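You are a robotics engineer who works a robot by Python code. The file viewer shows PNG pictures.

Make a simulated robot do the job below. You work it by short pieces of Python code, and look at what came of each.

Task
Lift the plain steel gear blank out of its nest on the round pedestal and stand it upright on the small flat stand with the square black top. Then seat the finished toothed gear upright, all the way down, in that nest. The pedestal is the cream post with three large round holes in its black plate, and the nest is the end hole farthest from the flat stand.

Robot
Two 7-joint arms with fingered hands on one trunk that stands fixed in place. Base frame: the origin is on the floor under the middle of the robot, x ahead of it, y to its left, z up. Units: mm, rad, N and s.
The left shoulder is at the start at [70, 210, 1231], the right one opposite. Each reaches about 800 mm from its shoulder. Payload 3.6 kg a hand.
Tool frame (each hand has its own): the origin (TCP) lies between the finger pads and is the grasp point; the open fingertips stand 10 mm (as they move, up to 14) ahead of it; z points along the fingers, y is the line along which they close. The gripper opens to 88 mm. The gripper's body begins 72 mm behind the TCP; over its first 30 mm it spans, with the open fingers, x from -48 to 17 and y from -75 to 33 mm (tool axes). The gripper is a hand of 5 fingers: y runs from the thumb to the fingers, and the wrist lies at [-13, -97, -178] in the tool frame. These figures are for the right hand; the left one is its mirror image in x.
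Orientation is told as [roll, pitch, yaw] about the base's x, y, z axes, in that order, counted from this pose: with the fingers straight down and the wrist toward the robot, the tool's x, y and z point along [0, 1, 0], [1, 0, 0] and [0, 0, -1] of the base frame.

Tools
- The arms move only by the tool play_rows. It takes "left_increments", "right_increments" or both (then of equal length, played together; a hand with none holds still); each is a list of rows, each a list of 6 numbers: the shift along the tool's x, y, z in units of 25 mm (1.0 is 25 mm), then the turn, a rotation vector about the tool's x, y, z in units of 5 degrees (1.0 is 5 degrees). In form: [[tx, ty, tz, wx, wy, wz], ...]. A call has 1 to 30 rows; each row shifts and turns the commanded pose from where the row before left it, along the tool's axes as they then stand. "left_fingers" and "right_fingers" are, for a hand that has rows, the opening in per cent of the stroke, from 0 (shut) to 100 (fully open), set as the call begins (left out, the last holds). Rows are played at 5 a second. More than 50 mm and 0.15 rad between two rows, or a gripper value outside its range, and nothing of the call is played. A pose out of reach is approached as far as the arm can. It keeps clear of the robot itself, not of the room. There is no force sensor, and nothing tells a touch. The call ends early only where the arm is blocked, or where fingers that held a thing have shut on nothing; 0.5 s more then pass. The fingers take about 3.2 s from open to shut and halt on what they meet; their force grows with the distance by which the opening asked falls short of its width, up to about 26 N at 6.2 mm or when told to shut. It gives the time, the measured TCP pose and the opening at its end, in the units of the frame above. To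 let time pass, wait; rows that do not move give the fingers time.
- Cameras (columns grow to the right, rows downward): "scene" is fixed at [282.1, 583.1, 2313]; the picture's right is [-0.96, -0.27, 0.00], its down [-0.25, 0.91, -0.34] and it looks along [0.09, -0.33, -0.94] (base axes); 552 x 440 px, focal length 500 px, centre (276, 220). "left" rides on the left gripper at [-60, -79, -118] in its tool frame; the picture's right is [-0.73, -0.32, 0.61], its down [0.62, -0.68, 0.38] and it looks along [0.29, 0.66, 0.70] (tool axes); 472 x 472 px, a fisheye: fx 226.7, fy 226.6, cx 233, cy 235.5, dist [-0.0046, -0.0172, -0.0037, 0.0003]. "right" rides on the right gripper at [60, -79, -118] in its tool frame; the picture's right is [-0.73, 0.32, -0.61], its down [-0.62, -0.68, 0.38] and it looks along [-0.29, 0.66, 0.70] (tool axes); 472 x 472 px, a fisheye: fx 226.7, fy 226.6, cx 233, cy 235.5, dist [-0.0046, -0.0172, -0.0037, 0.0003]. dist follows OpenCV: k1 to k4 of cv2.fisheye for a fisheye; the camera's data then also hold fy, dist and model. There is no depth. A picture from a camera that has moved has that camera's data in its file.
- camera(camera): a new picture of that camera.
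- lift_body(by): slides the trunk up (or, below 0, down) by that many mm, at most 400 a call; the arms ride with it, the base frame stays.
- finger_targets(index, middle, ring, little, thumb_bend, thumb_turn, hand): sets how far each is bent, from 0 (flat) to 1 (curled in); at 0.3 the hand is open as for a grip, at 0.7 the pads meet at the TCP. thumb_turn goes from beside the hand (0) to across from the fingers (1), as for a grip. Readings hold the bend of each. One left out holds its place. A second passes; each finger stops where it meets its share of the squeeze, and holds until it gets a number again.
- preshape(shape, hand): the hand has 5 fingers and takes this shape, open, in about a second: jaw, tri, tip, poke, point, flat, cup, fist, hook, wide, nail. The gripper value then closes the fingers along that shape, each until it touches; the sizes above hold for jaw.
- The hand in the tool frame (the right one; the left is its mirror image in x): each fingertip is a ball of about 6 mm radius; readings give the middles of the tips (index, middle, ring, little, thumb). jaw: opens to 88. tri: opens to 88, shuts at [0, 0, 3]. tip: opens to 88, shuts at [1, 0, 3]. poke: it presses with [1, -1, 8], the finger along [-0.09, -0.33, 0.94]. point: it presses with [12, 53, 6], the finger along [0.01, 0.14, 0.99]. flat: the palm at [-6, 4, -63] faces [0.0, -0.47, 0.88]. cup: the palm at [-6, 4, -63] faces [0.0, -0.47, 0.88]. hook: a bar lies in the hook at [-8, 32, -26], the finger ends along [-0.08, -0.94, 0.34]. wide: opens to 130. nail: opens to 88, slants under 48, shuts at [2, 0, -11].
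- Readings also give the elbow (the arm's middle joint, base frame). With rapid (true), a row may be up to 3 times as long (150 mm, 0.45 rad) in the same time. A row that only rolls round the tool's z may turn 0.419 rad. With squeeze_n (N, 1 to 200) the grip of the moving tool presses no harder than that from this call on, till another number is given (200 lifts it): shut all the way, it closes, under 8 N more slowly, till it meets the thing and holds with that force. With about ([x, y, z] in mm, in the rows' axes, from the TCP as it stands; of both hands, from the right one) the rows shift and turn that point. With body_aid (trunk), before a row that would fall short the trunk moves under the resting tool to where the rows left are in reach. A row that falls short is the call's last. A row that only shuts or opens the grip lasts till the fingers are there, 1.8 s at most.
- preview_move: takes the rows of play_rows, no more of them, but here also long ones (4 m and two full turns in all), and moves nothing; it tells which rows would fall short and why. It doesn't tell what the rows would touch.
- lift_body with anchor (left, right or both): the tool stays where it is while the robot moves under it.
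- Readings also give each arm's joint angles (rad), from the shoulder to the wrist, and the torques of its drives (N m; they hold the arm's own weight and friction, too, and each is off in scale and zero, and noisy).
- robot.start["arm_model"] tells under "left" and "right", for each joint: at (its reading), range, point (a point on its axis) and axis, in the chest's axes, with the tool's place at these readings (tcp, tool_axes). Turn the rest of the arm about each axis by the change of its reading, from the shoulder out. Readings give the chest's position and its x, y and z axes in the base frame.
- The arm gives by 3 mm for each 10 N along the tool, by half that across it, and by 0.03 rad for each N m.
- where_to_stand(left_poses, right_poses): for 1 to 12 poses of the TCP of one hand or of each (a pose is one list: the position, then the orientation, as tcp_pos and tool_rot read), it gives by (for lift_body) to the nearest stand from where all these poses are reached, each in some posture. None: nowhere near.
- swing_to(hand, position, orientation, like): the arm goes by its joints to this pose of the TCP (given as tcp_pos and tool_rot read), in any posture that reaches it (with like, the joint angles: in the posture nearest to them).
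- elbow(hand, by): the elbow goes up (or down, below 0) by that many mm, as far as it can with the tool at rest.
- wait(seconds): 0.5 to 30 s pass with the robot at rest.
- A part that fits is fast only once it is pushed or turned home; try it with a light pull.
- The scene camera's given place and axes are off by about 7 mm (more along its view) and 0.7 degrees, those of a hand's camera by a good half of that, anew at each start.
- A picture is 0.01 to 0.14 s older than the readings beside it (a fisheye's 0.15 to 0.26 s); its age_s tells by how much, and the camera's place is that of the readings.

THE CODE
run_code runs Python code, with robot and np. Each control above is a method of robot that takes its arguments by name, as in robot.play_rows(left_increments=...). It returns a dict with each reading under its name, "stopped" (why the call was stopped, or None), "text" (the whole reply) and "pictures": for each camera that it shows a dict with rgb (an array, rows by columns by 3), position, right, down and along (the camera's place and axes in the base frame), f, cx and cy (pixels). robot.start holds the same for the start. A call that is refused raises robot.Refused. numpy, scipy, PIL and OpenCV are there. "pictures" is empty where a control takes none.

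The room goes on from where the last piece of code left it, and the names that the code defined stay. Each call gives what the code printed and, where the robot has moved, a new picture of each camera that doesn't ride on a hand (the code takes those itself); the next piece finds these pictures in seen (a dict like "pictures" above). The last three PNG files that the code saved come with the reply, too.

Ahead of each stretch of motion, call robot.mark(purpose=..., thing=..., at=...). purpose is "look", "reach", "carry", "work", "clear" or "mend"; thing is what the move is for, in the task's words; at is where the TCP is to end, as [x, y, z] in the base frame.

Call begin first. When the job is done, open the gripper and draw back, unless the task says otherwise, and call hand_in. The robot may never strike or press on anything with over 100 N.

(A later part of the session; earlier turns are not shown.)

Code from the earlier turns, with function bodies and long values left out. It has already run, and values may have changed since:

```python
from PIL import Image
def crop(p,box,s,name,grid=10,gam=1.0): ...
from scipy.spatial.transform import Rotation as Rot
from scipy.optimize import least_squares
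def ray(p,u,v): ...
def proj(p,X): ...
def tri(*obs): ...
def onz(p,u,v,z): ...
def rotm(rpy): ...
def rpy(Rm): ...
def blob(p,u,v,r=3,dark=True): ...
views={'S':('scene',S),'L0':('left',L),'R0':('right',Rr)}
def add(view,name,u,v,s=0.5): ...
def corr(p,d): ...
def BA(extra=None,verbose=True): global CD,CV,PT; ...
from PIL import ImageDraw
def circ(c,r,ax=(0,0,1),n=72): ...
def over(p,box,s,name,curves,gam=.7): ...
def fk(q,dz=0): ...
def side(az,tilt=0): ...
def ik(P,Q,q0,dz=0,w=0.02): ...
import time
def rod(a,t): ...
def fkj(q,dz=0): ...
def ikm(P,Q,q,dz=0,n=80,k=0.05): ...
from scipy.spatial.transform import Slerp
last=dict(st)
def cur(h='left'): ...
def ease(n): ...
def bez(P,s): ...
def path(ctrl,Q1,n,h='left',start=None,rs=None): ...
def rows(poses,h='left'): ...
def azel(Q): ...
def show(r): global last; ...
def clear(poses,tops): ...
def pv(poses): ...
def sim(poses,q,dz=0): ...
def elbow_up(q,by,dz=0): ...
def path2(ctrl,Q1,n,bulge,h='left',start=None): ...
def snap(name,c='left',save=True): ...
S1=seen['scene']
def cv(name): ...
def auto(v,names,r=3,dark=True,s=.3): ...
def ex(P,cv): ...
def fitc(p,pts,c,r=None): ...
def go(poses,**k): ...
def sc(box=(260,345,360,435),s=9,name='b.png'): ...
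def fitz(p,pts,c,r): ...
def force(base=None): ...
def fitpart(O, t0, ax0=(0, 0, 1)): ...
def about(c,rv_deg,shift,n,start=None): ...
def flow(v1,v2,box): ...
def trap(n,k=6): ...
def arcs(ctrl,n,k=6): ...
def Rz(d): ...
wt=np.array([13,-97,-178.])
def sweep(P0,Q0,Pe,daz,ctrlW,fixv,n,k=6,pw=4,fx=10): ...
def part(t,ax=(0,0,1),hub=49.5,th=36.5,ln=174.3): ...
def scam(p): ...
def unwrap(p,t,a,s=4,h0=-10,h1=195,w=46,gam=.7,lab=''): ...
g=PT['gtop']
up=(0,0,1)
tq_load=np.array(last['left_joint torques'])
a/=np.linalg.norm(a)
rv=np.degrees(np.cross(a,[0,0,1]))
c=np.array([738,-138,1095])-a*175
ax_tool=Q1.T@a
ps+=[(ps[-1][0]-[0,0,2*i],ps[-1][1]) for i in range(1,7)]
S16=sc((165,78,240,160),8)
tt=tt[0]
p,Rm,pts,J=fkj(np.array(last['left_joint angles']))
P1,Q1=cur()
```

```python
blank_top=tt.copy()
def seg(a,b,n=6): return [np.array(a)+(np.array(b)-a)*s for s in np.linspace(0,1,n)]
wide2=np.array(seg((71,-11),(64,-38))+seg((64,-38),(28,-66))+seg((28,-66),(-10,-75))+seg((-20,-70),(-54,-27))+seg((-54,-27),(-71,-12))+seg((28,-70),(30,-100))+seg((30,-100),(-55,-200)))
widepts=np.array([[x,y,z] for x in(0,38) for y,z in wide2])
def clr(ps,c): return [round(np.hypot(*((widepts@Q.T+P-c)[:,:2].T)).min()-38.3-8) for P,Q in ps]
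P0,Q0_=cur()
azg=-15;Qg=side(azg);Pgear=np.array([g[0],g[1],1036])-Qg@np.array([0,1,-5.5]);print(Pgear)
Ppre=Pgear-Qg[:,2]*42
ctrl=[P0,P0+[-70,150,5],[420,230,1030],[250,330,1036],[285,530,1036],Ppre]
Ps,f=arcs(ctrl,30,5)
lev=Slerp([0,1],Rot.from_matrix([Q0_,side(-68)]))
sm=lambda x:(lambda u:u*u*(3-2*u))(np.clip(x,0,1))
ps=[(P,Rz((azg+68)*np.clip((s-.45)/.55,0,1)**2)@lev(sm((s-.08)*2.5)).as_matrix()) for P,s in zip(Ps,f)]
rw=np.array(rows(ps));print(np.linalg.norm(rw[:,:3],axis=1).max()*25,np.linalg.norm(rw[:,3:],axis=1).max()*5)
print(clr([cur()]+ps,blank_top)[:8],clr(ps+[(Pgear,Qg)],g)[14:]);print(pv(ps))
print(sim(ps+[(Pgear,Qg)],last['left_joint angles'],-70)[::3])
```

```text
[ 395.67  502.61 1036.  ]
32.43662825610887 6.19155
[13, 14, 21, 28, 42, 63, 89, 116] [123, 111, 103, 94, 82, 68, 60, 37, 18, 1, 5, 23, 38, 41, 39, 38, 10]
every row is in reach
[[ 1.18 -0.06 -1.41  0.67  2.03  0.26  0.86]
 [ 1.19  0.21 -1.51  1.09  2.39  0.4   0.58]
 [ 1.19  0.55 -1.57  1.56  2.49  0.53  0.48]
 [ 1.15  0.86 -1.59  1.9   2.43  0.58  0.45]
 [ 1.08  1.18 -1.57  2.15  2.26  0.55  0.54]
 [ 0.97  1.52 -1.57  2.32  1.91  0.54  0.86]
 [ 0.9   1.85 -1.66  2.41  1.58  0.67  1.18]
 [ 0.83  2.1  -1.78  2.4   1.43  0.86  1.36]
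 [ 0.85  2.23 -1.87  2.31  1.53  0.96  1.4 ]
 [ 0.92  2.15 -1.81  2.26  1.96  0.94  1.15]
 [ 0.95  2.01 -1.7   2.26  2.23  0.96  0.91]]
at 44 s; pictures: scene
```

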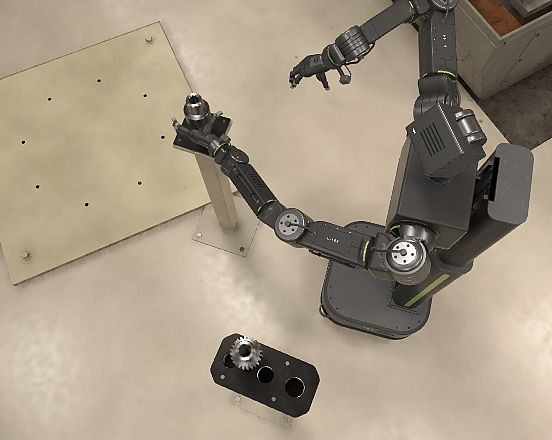

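```python
res=[]
SH=np.array([70,210,1161.])
for azg in [-15,-25,-35]:
  Qg=side(azg);Pgear=np.array([g[0],g[1],1036])-Qg@np.array([0,1,-5.5]);Ppre=Pgear-Qg[:,2]*42
  for c3 in [[250,330],[220,380],[260,400],[190,420]]:
    for back in [90,120,150]:
      for s0 in [.45,.6]:
        ctrl=[P0,P0+[-70,150,5],[420,230,1030],c3+[1036],Ppre-Qg[:,2]*back,Ppre]
        Ps,f=arcs(ctrl,30,5)
        ps=[(P,Rz((azg+68)*np.clip((s-s0)/(1-s0),0,1)**1.6)@lev(sm((s-.08)*2.5)).as_matrix()) for P,s in zip(Ps,f)]
        rw=np.array(rows(ps))
        res.append((min(clr(ps,g)),round(min(np.linalg.norm(P+Q@wt-SH) for P,Q in ps)),round(np.linalg.norm(rw[:,:3],axis=1).sum()*25),round(np.linalg.norm(rw[:,3:],axis=1).max()*5,1),azg,c3,back,s0,ps))
ok=sorted([r for r in res if r[0]>=22 and r[1]>=262 and r[3]<8.4],key=lambda r:r[2])
for r in ok[:12]:print(r[:8])
print(np.linalg.norm(np.array([259.8,552.8,1063.3])+side(0)@wt-SH))
```

```text
(22, 266, 879, np.float64(5.3), -15, [190, 420], 120, 0.45)
(26, 264, 887, np.float64(5.3), -15, [220, 380], 150, 0.45)
(29, 267, 898, np.float64(5.3), -15, [190, 420], 150, 0.45)
(24, 290, 898, np.float64(7.0), -15, [190, 420], 150, 0.6)
269.83582045384554
at 44 s; pictures: none, as the robot has not moved
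```

```python
ps=ok[2][8];tx=pv(ps);print(tx,clr(ps,blank_top)[:6])
azg=-15;Qg=side(azg)
if tx.startswith('every'):
    robot.mark(purpose='reach',thing='finished toothed gear',at=ps[-1][0].tolist())
    go(ps);time.sleep(.5)
    snap('L18');S18=sc((200,310,330,420),7)
    Image.fromarray(unwrap(cv('L18'),g,up,lab='L18',h1=205)).save('a.png')
```

```text
every row is in reach [14, 22, 29, 45, 69, 98]
stopped None t 51.2
left_tcp_pos [354.4, 515.8, 1033.2]
left_width 129.1
left_bend [0.13, 0.15, 0.12, 0.0, 0.0, 1.0]
left_fingertips [[-4.7, 71.0, -12.2], [8.7, 71.5, -10.4], [24.0, 70.6, -13.7], [37.8, 64.7, -32.0], [-0.1, -71.2, -12.6]]
left_joint angles [0.916, 2.112, -1.787, 2.272, 2.07, 0.979, 1.059]
left_joint torques [-0.79, 7.45, 3.89, -0.3, -0.43, 0.52, 0.0]
left_elbow [-39.7, 488.3, 1236.7]
right_tcp_pos [421.5, -251.9, 1090.5]
chest position [0.1, 0.2, 1160.0]
az,tilt,roll [-14.77  -0.13  -0.17]
at 51 s; pictures: scene, L18.png, b.png, a.png
```

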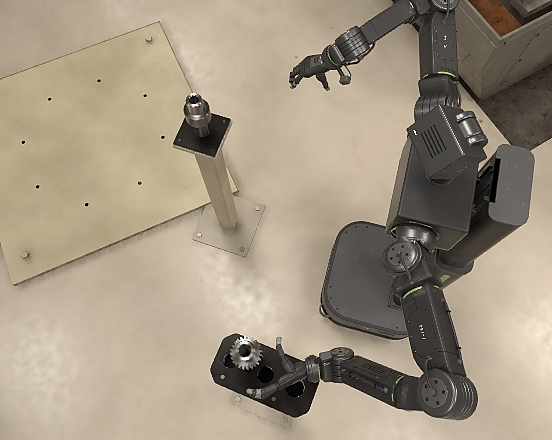

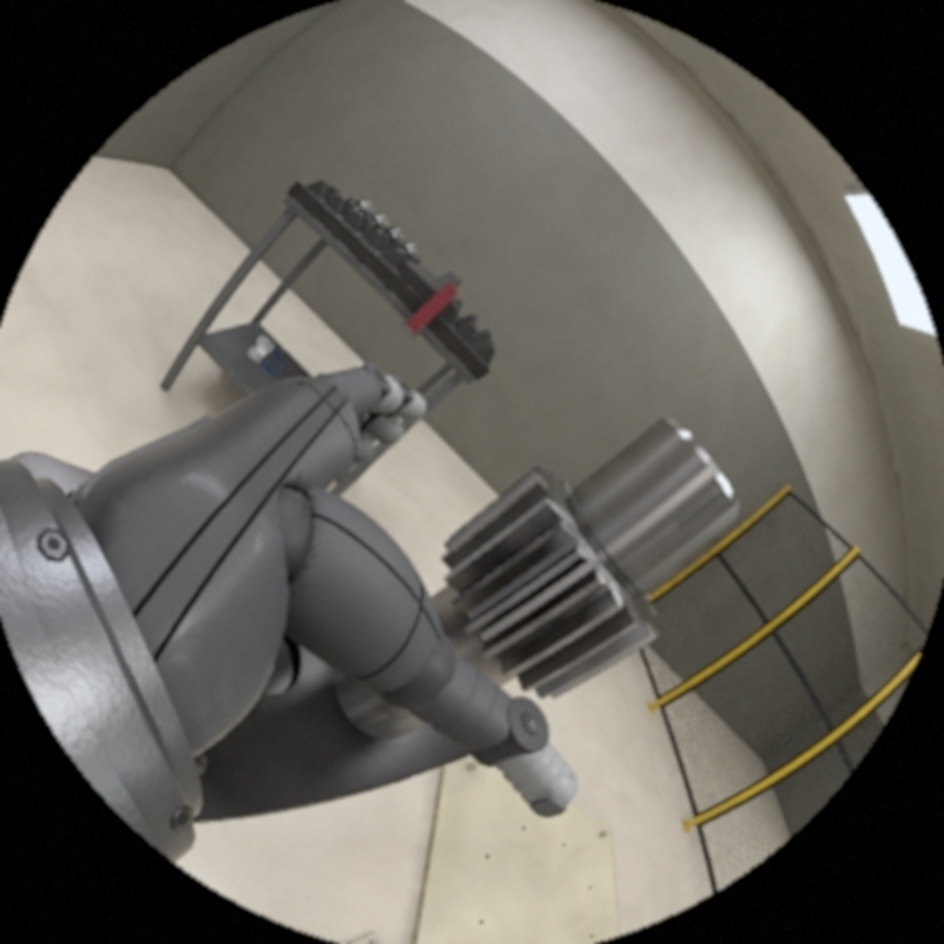

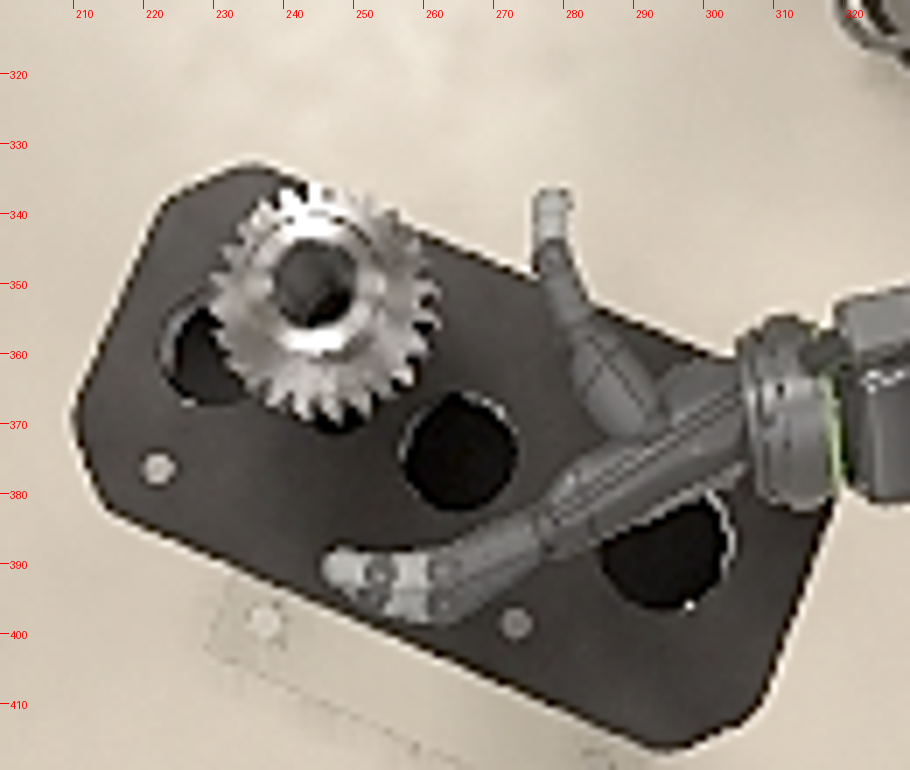

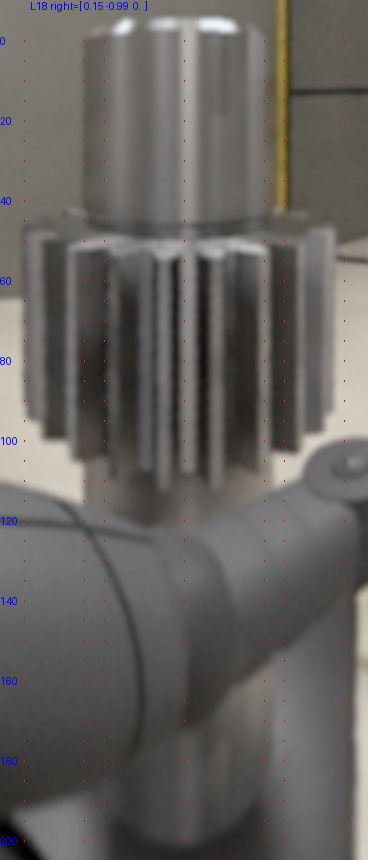

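```python
gg=np.array([390.6,505.8,1035.3]);Pgear=gg-Qg@np.array([0,0,-6.])
robot.mark(purpose='reach',thing='finished toothed gear',at=Pgear.tolist())
go(path([Pgear],Qg,7));time.sleep(.5)
tq_empty=np.array(last['left_joint torques'])
snap('L19',save=False);S19=sc((205,310,305,400),9)
P1,Q1=cur();print(Q1.T@(gg-P1))
Image.fromarray(unwrap(cv('L19'),g,up,lab='L19',h1=205)).save('a.png')
```

```text
stopped None t 53.0
left_tcp_pos [395.1, 504.6, 1033.8]
left_width 129.1
left_bend [0.13, 0.15, 0.12, 0.0, 0.0, 1.0]
left_fingertips [[-4.7, 71.0, -12.2], [8.7, 71.5, -10.4], [24.0, 70.6, -13.7], [37.8, 64.7, -32.0], [-0.1, -71.2, -12.6]]
left_joint angles [0.927, 2.004, -1.695, 2.253, 2.222, 0.967, 0.925]
left_joint torques [1.11, 7.19, 4.7, -0.45, -0.38, 0.46, -0.06]
left_elbow [-14.8, 502.9, 1217.4]
right_tcp_pos [421.7, -251.8, 1090.4]
chest position [0.3, 0.2, 1160.0]
az,tilt,roll [-14.88  -0.13  -0.17]
[-1.51 -0.   -4.65]
at 53 s; pictures: scene, b.png, a.png
```

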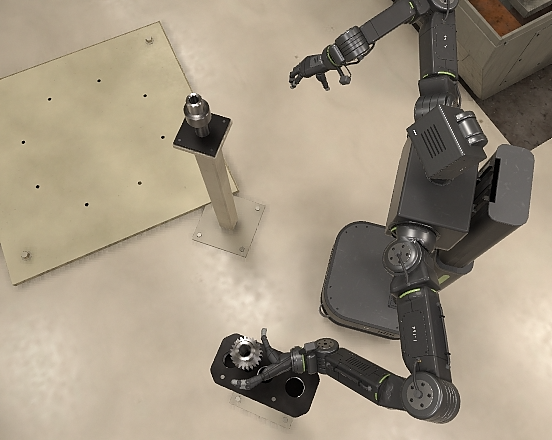

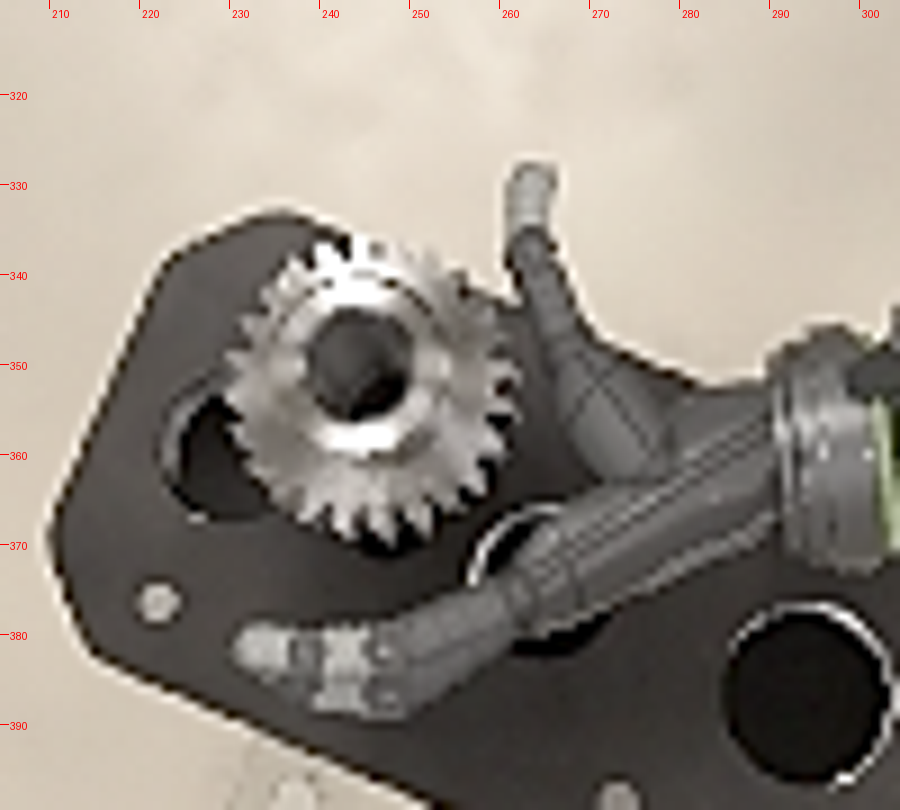

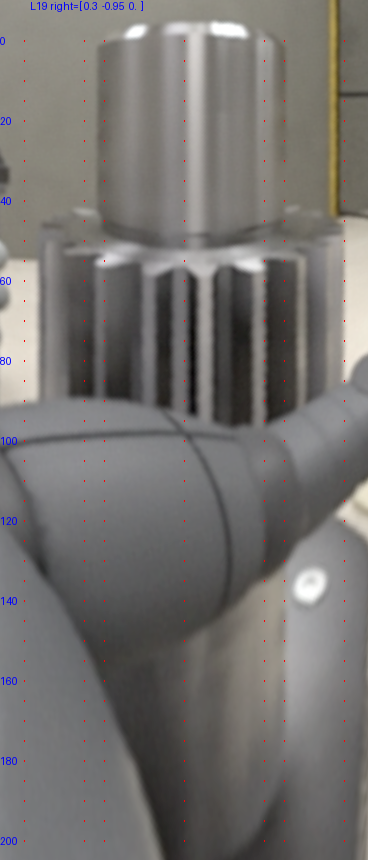

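```python
d=np.array([-1.3,-2.5,2.2])/25/2
show(robot.play_rows(left_increments=[list(d)+[0,0,0]]*2+[[0]*6]*6,left_fingers=0));print(force())
time.sleep(.3);snap('L20');S20=sc((205,310,305,400),9)
```

```text
stopped None t 55.1
left_tcp_pos [397.5, 501.9, 1036.1]
left_width 80.9
left_bend [0.3, 0.36, 0.38, 0.4, 0.33, 0.97]
left_fingertips [[-5.3, 51.3, 0.4], [8.3, 42.2, 2.7], [23.1, 41.2, -0.4], [35.3, 41.7, -12.0], [0.5, -48.9, 2.4]]
left_joint angles [0.927, 2.002, -1.688, 2.264, 2.236, 0.972, 0.908]
left_joint torques [0.55, 7.67, 4.24, 0.04, -0.46, 0.55, 0.02]
left_elbow [-10.5, 500.8, 1221.9]
right_tcp_pos [421.6, -251.8, 1090.5]
chest position [0.2, 0.3, 1160.0]
az,tilt,roll [-14.88  -0.13  -0.17]
[-3.83 -1.16  0.43]
at 55 s; pictures: scene, L20.png, b.png
```

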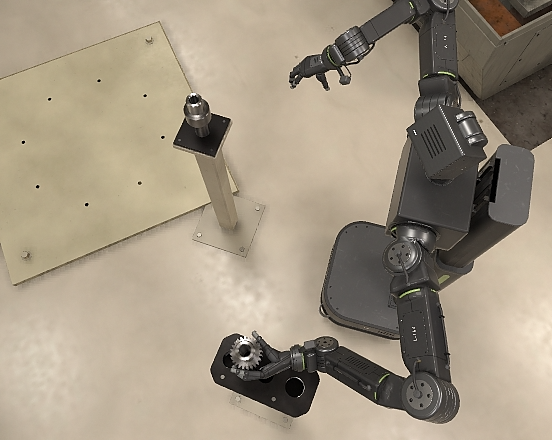

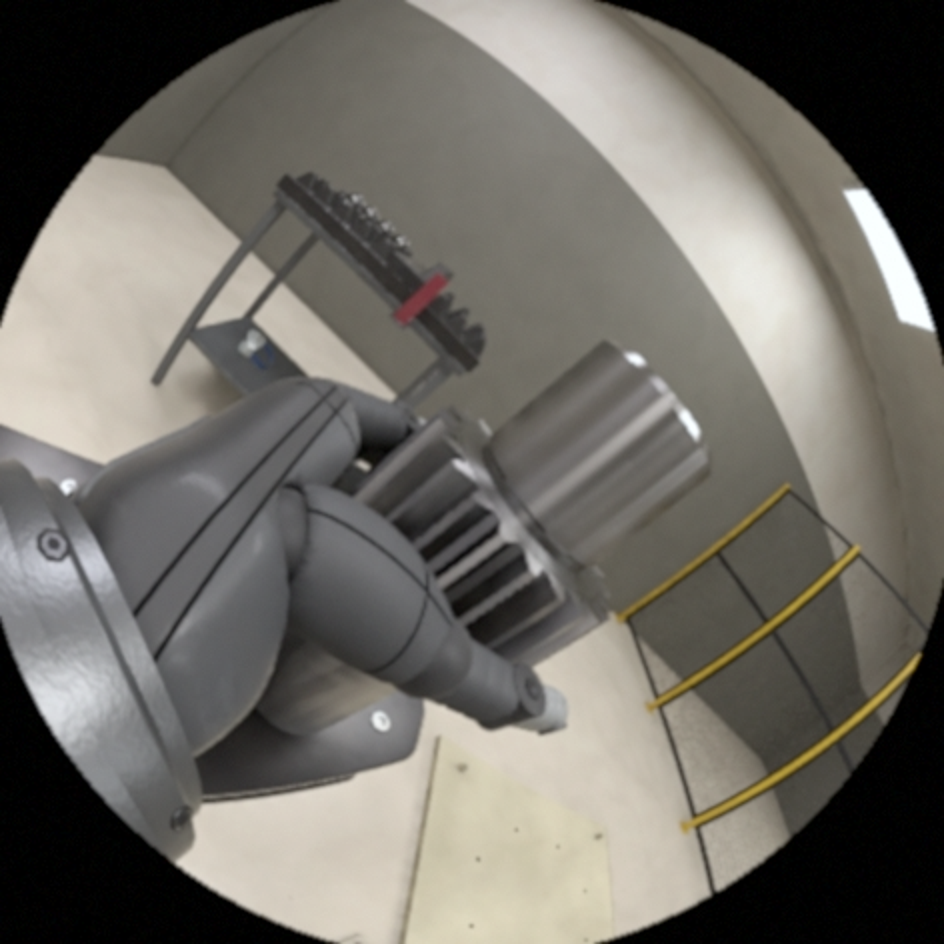

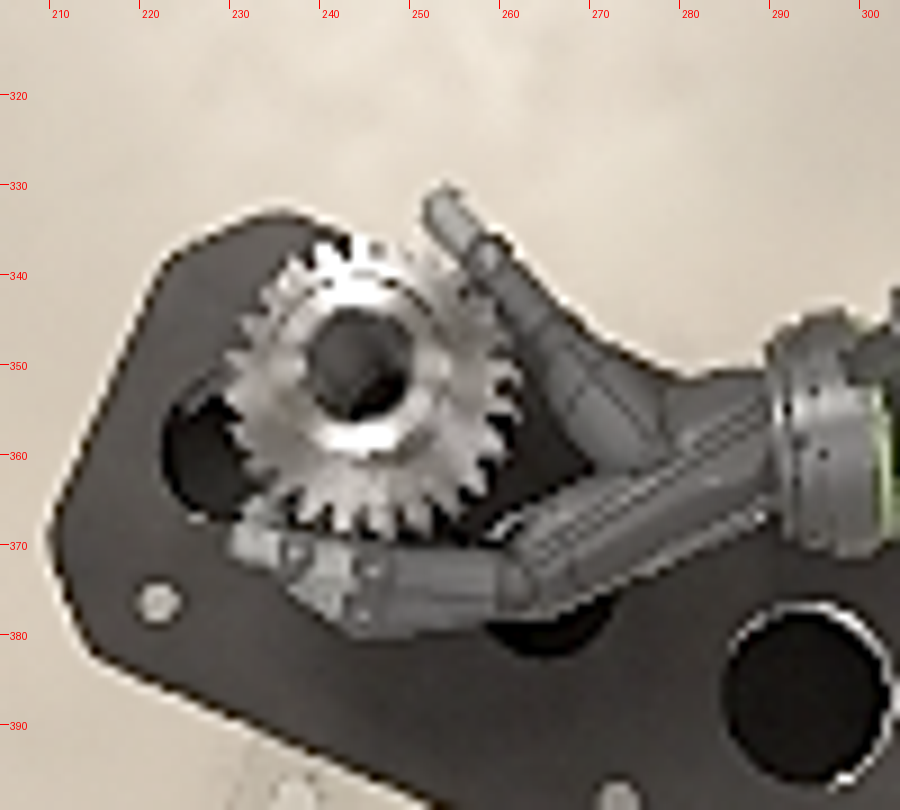

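```python
show(robot.wait(seconds=2.5));print(force())
snap('L21');S21=sc((205,310,305,400),9)
```

```text
stopped None t 57.6
left_tcp_pos [397.0, 499.1, 1036.5]
left_width 74.4
left_bend [0.34, 0.36, 0.38, 0.38, 0.37, 0.98]
left_fingertips [[-4.6, 46.4, 2.8], [8.6, 44.1, 2.7], [22.7, 42.0, -0.4], [34.8, 42.4, -13.2], [-0.4, -39.9, 3.2]]
left_joint angles [0.927, 2.002, -1.688, 2.267, 2.241, 0.976, 0.904]
left_joint torques [1.04, 8.68, 4.47, -1.24, -0.1, 0.76, -0.02]
left_elbow [-10.5, 500.8, 1221.9]
right_tcp_pos [421.1, -252.8, 1088.0]
chest position [0.2, -0.4, 1161.3]
az,tilt,roll [-14.83  -0.07  -0.29]
[-1.81  1.85  0.31]
at 58 s; pictures: scene, L21.png, b.png
```

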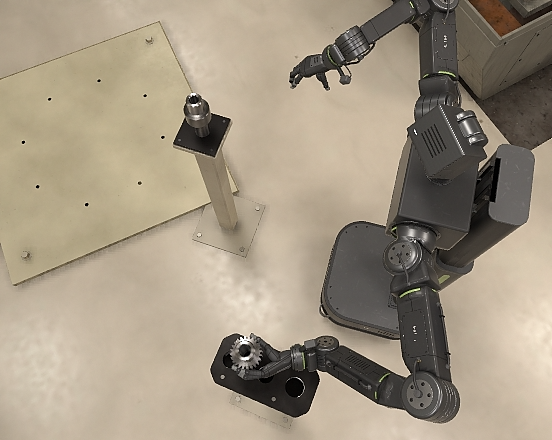

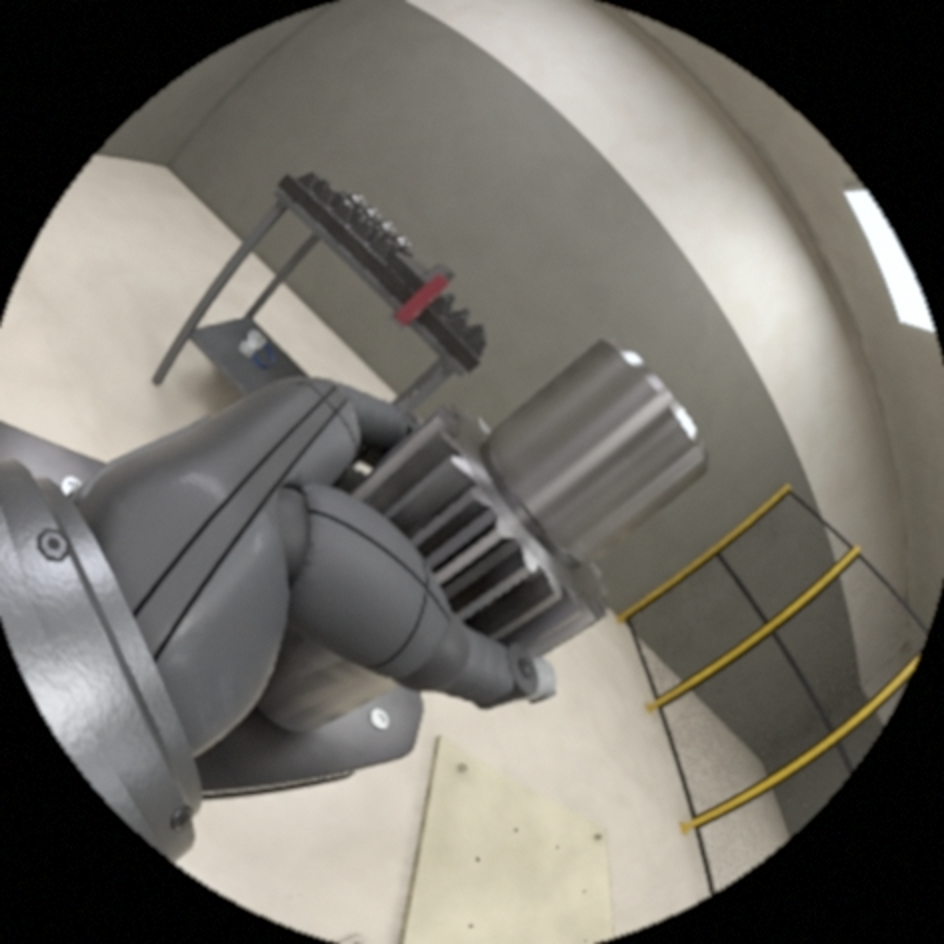

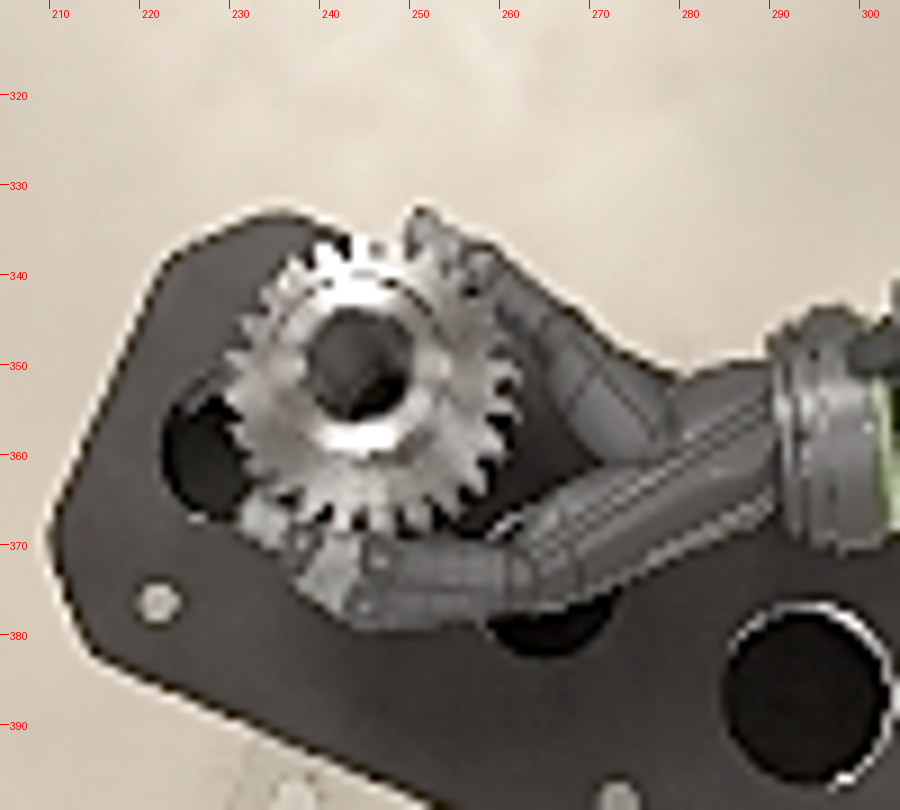

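```python
robot.finger_targets(ring=.56,little=.57,hand='left')
show(robot.wait(seconds=2));print(force())
snap('L22');S22=sc((205,310,305,400),9)
```

```text
stopped None t 60.5
left_tcp_pos [396.7, 500.5, 1035.9]
left_width 70.7
left_bend [0.35, 0.37, 0.51, 0.5, 0.37, 0.98]
left_fingertips [[-4.8, 44.3, 3.5], [9.3, 42.0, 2.9], [22.7, 26.8, 0.7], [37.1, 29.0, -10.5], [0.6, -40.9, 2.9]]
left_joint angles [0.927, 2.0, -1.688, 2.265, 2.239, 0.979, 0.901]
left_joint torques [0.78, 7.63, 4.23, -0.02, -0.32, 0.41, 0.1]
left_elbow [-10.5, 500.8, 1221.9]
right_tcp_pos [421.4, -252.3, 1088.0]
chest position [0.6, 0.8, 1160.6]
az,tilt,roll [-14.66  -0.07   0.  ]
[-2.5  -0.73 -0.3 ]
at 61 s; pictures: scene, L22.png, b.png
```

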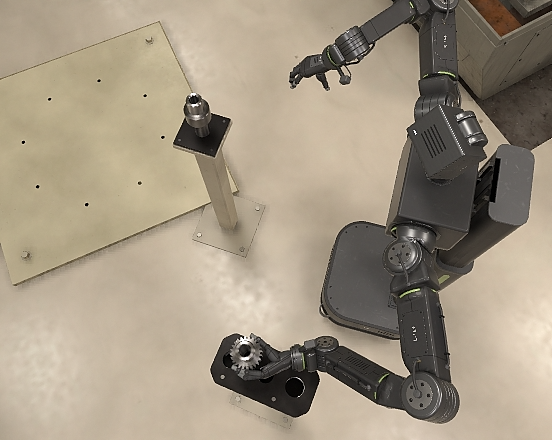

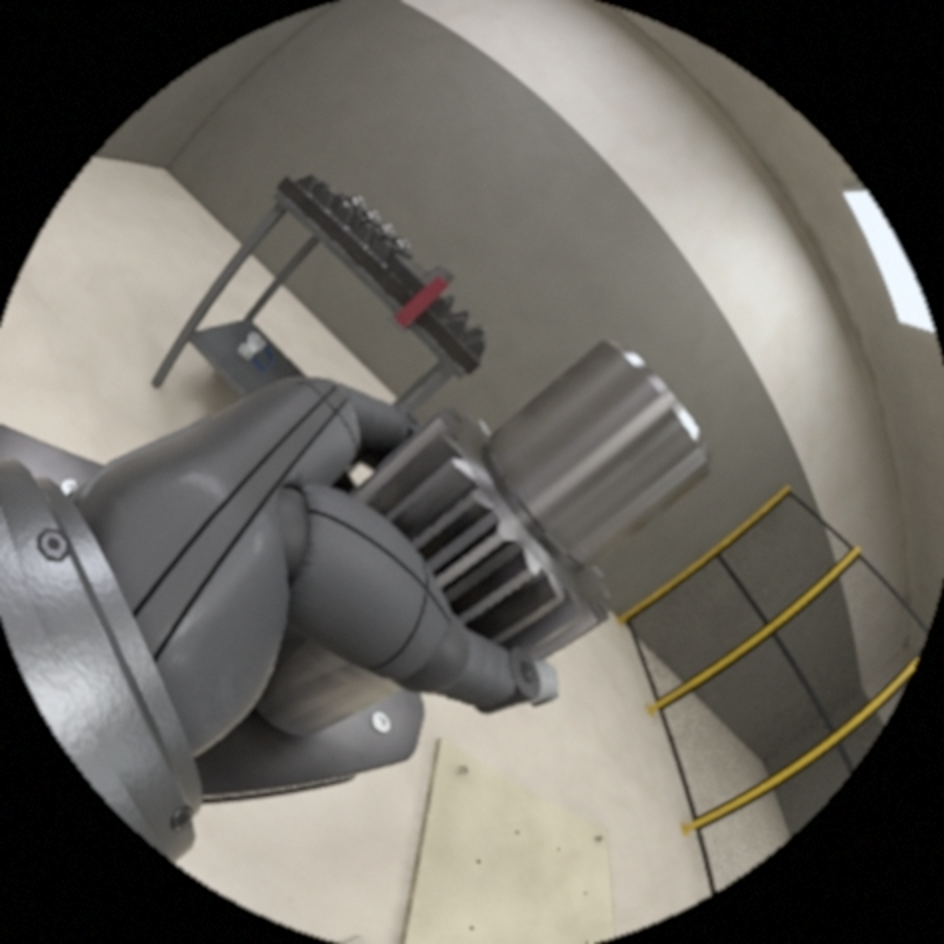

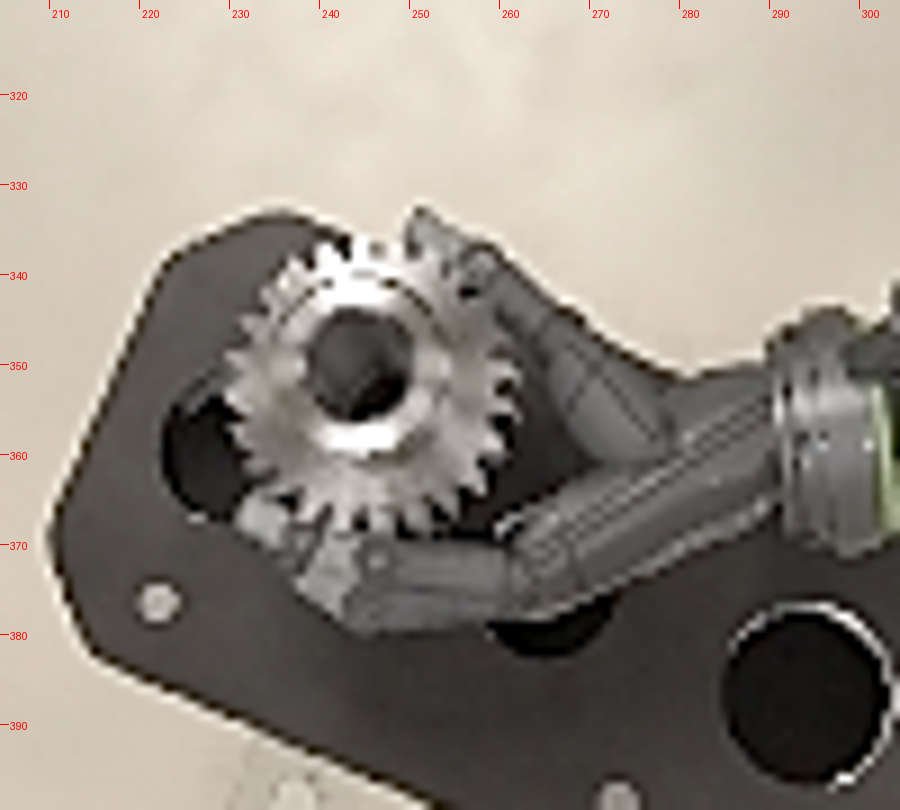

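```python
P1,Q1=cur()
ps=about(P1+[0,0,-15],-3.0*Q1[:,2],[0,0,24],9)
robot.mark(purpose='carry',thing='finished toothed gear',at=ps[-1][0].tolist())
go(ps);print(force());time.sleep(.6)
snap('L23',save=False);S23=sc((205,310,305,400),9)
crop(views['L23'][1],(100,160,370,420),4,'a.png',gam=.6)
```

```text
stopped None t 62.9
left_tcp_pos [398.1, 503.6, 1059.2]
left_width 70.7
left_bend [0.36, 0.37, 0.5, 0.49, 0.37, 1.0]
left_fingertips [[-4.5, 43.7, 3.3], [10.9, 41.6, 2.7], [26.2, 27.6, 1.1], [36.4, 31.8, -9.1], [9.1, -41.2, 2.0]]
left_joint angles [0.93, 2.08, -1.604, 2.314, 2.325, 0.876, 0.904]
left_joint torques [8.33, 11.74, 14.85, -0.74, -2.78, 4.16, 0.7]
left_elbow [-31.1, 492.8, 1233.4]
right_tcp_pos [420.8, -248.4, 1089.7]
chest position [4.3, 2.5, 1160.2]
az,tilt,roll [-15.28  -0.07  -3.21]
[ 0.65 -0.44 25.3 ]
at 63 s; pictures: scene, b.png, a.png
```

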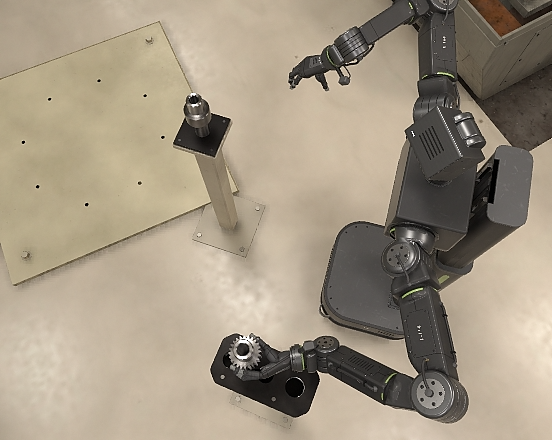

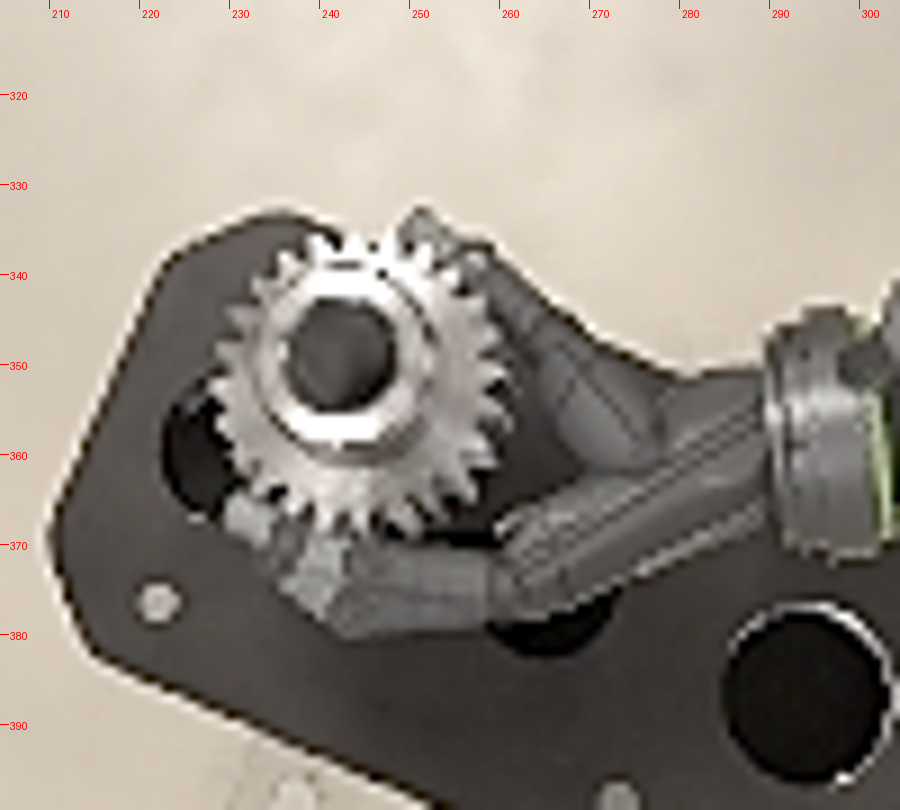

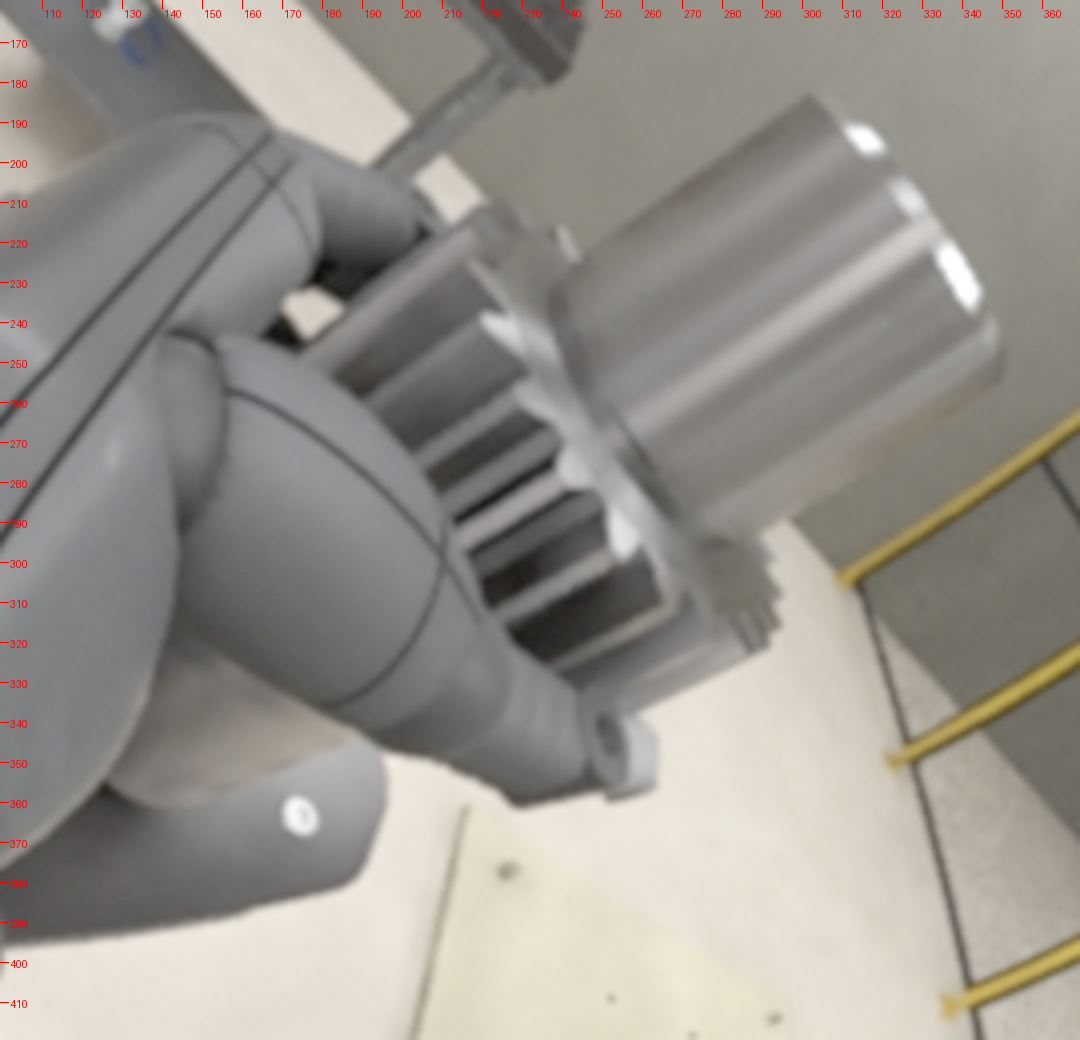

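```python
from scipy.ndimage import map_coordinates,gaussian_filter
def sil(p,t,a,hs,r,sgn):
    o=p['position'];d=(o-t)-((o-t)@a)*a;D=np.linalg.norm(d);e1=d/D;e2=np.cross(a,e1)
    return t-np.outer(hs,a)+r*r/D*e1+sgn*r*np.sqrt(1-r*r/D/D)*e2
def arc(p,t,a,h,r,a0,a1,n):
    o=p['position'];d=(o-t)-((o-t)@a)*a;e1=d/np.linalg.norm(d);e2=np.cross(a,e1);th=np.radians(np.linspace(a0,a1,n))
    return t-h*a+r*(np.outer(np.cos(th),e1)+np.outer(np.sin(th),e2))
def edges(p,X,w=3):
    uv=proj(p,X);tg=np.gradient(uv,axis=0);nr=np.c_[-tg[:,1],tg[:,0]];nr/=np.linalg.norm(nr,axis=1)[:,None];tg/=np.linalg.norm(tg,axis=1)[:,None]
    I=gaussian_filter(p['rgb'].astype(float),(.6,.6,0));s=np.arange(-w,w+.01,.1);out=[]
    for c,n,tt_ in zip(uv,nr,tg):
        pr=0
        for k in(-2,-1,0,1,2):
            q=c+np.outer(s,n)+k*tt_;pr=pr+np.array([map_coordinates(I[...,j],[q[:,1],q[:,0]],order=3,prefilter=False) for j in range(3)])
        gr=np.linalg.norm(np.gradient(pr,axis=1),axis=0);i=gr.argmax()
        if 1<i<len(s)-2: out.append(tuple(c+s[i]*n))
    return out
def drawO(p,O,box,s,name,curves=[]):
    over(p,box,s,name,curves,gam=.6);im=Image.open(name);d=ImageDraw.Draw(im)
    for q,k,par,pts in O:
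        if q is p:
            for u,v in pts:
                x,y=(u-box[0]+.5)*s,(v-box[1]+.5)*s;d.line([x-3,y,x+3,y],fill='blue');d.line([x,y-3,x,y+3],fill='blue')
    im.save(name)
def part(t,ax=(0,0,1)):
    ax=np.array(ax,float);return [circ(t-ax*1.5,23.5,ax),circ(t-ax*45,23.5,ax),circ(t-ax*46,38.4,ax),circ(t-ax*92,38.4,ax),circ(t-ax*175,21.5,ax)]
p=cv('L22')
t22=np.array([391,504,1111.])
over(p,(100,160,370,420),4,'a.png',part(t22),gam=.6)
p=cv('L23')
O=[(p,'side',23.5,[(301,183),(272,202.5),(246,223.5),(349,255),(322,273),(297,289)]),(p,'side',23.5,[(187,344.5),(172,351.5),(158,357)]),
   (p,'circ',(-1,21),[(320,194),(331,210),(344,230)]),(p,'circ',(175,21.5),[(127,356.5),(133,360),(141,361.5)]),(CV['S'],'ctr',0,[(242.4,348.7)])]
t23,a23=fitpart(O,t22+[0,0,18])
over(p,(100,160,370,420),4,'b.png',part(t23,a23),gam=.6)
```

```text
top [ 393.21  503.27 1129.97] lean deg [ 2.93 -1.28] bottom [384.3  507.15 955.95] res [ 0.3  1.2 -0.7  0.4  0.3  0.7 -0.7  0.  -0.2 -0.5  0.5 -0.  -0.4  0.2  0.8  0.7 -0.5]
at 63 s; pictures: a.png, b.png
```

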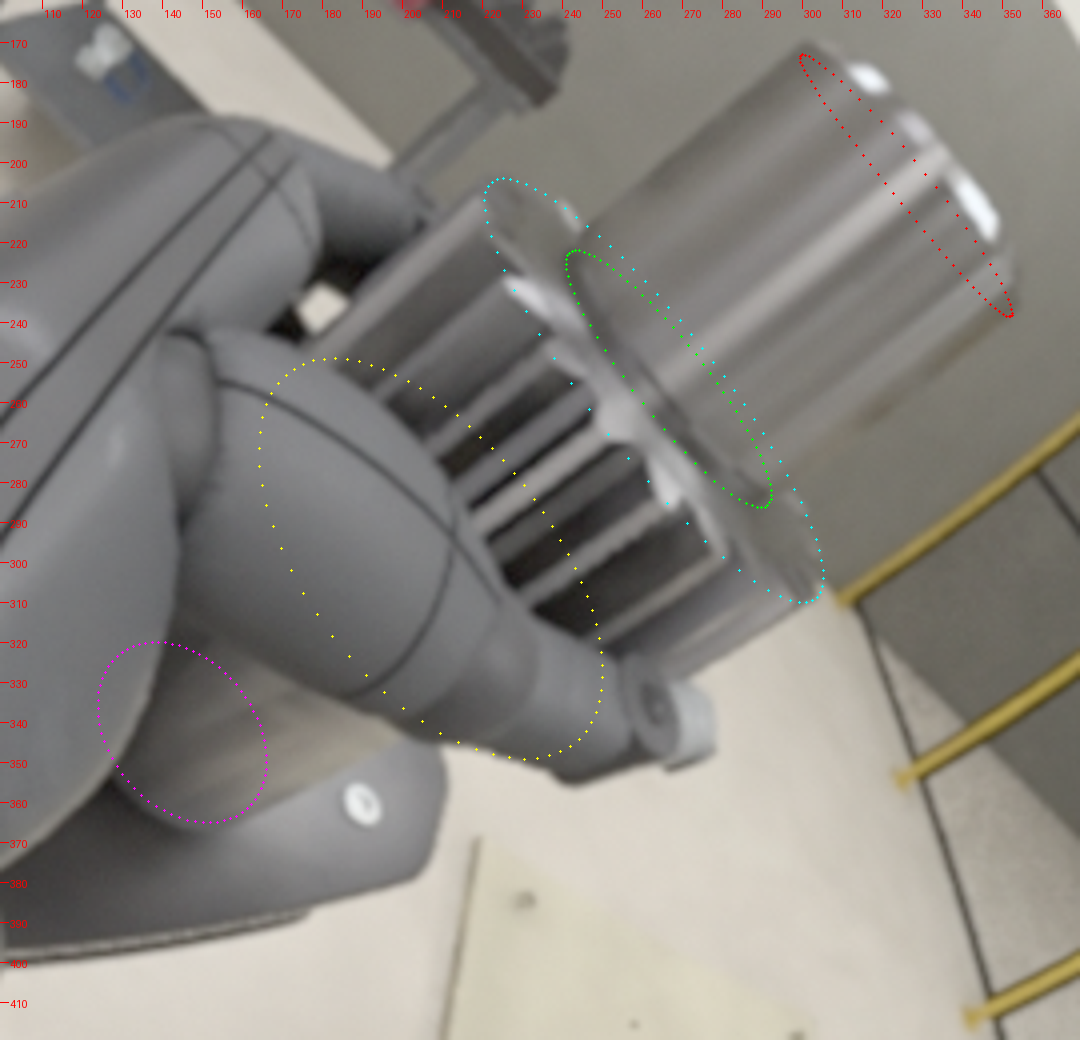

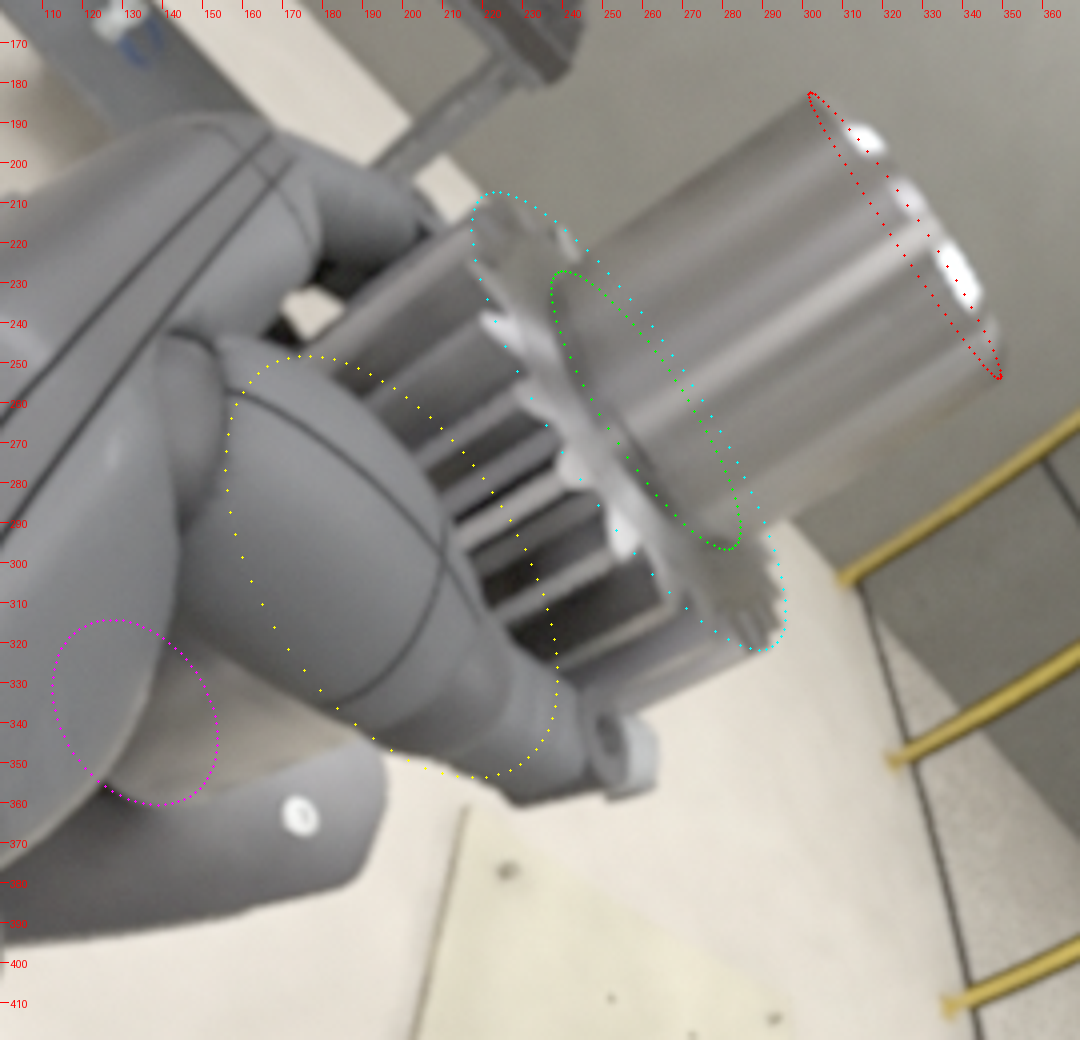

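```python
def autoO(p,t,a,top=None,hb=176,rb=21.8):
    a=np.array(a,float)
    O=[(p,'side',23.5,edges(p,sil(p,t,a,np.linspace(6,36,6),23.5,-1))+edges(p,sil(p,t,a,np.linspace(6,36,6),23.5,1))+edges(p,sil(p,t,a,np.linspace(128,160,5),23.5,1))),
       (p,'circ',(-1.2,21),edges(p,arc(p,t,a,-1.2,21,-50,50,6))),(p,'circ',(hb,rb),edges(p,arc(p,t,a,hb,rb,18,75,6)))]
    if top: O.append((CV['S'],'ctr',0,[top]))
    return O
p=cv('L22');O=autoO(p,t22,up,(244.4,350));tA,aA=fitpart(O,t22);drawO(p,O,(100,160,370,420),4,'a.png')
p=cv('L23');O=autoO(p,t23,a23,(242.4,348.7));tB,aB=fitpart(O,t23,a23);drawO(p,O,(100,160,370,420),4,'b.png')
def bore(p,u,v,r0=5.8):
    I=p['rgb'].astype(float).mean(2);pts=[]
    for th in np.linspace(0,2*np.pi,36,endpoint=False):
        s=np.arange(r0-2,r0+2,.05);d=np.array([np.cos(th),np.sin(th)]);q=np.array([u,v])+np.outer(s,d)
        pr=map_coordinates(I,[q[:,1],q[:,0]],order=3,prefilter=False);pts.append(q[np.gradient(pr).argmax()])
    pts=np.array(pts);s=least_squares(lambda x:np.hypot(*(pts-x[:2]).T)-x[2],[u,v,r0],loss='soft_l1',f_scale=.2);return s.x
print(bore(S22,244.4,350),bore(S23,242.4,348.7),bore(S1,295.7,385.2))
over(scam(S23),(220,325,270,375),16,'c.png',part(tB,aB)[:4])
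```

```text
top [ 388.36  503.81 1110.14] lean deg [-0.5 -0. ] bottom [389.87 503.81 935.85] res [ 0.2  0.3  0.4  0.5  0.5  0.8  0.2  0.1  0.3  0.1  1.1  0.9 -0.4 -0.4 -0.1 -0.4  0.4 -0.4  0.3  0.7 -0.8 -0.4 -0.2  0.1  0.3  1.3  1.7  0.1]
top [ 393.13  503.27 1129.9 ] lean deg [ 2.19 -1.42] bottom [386.47 507.59 955.78] res [-0.  -0.1 -0.   0.2  0.2  0.5  1.   0.9 -1.4 -0.1  0.2 -0.1 -0.2 -0.2  1.8 -0.1  0.5  0.2  0.4  0.5 -0.1 -0.2 -0.   0.2  0.5  0.9  0.7 -0.4]
[244.37 350.01   6.46] [242.4  349.04   6.6 ] [295.65 385.38   6.32]
at 63 s; pictures: a.png, b.png, c.png
```

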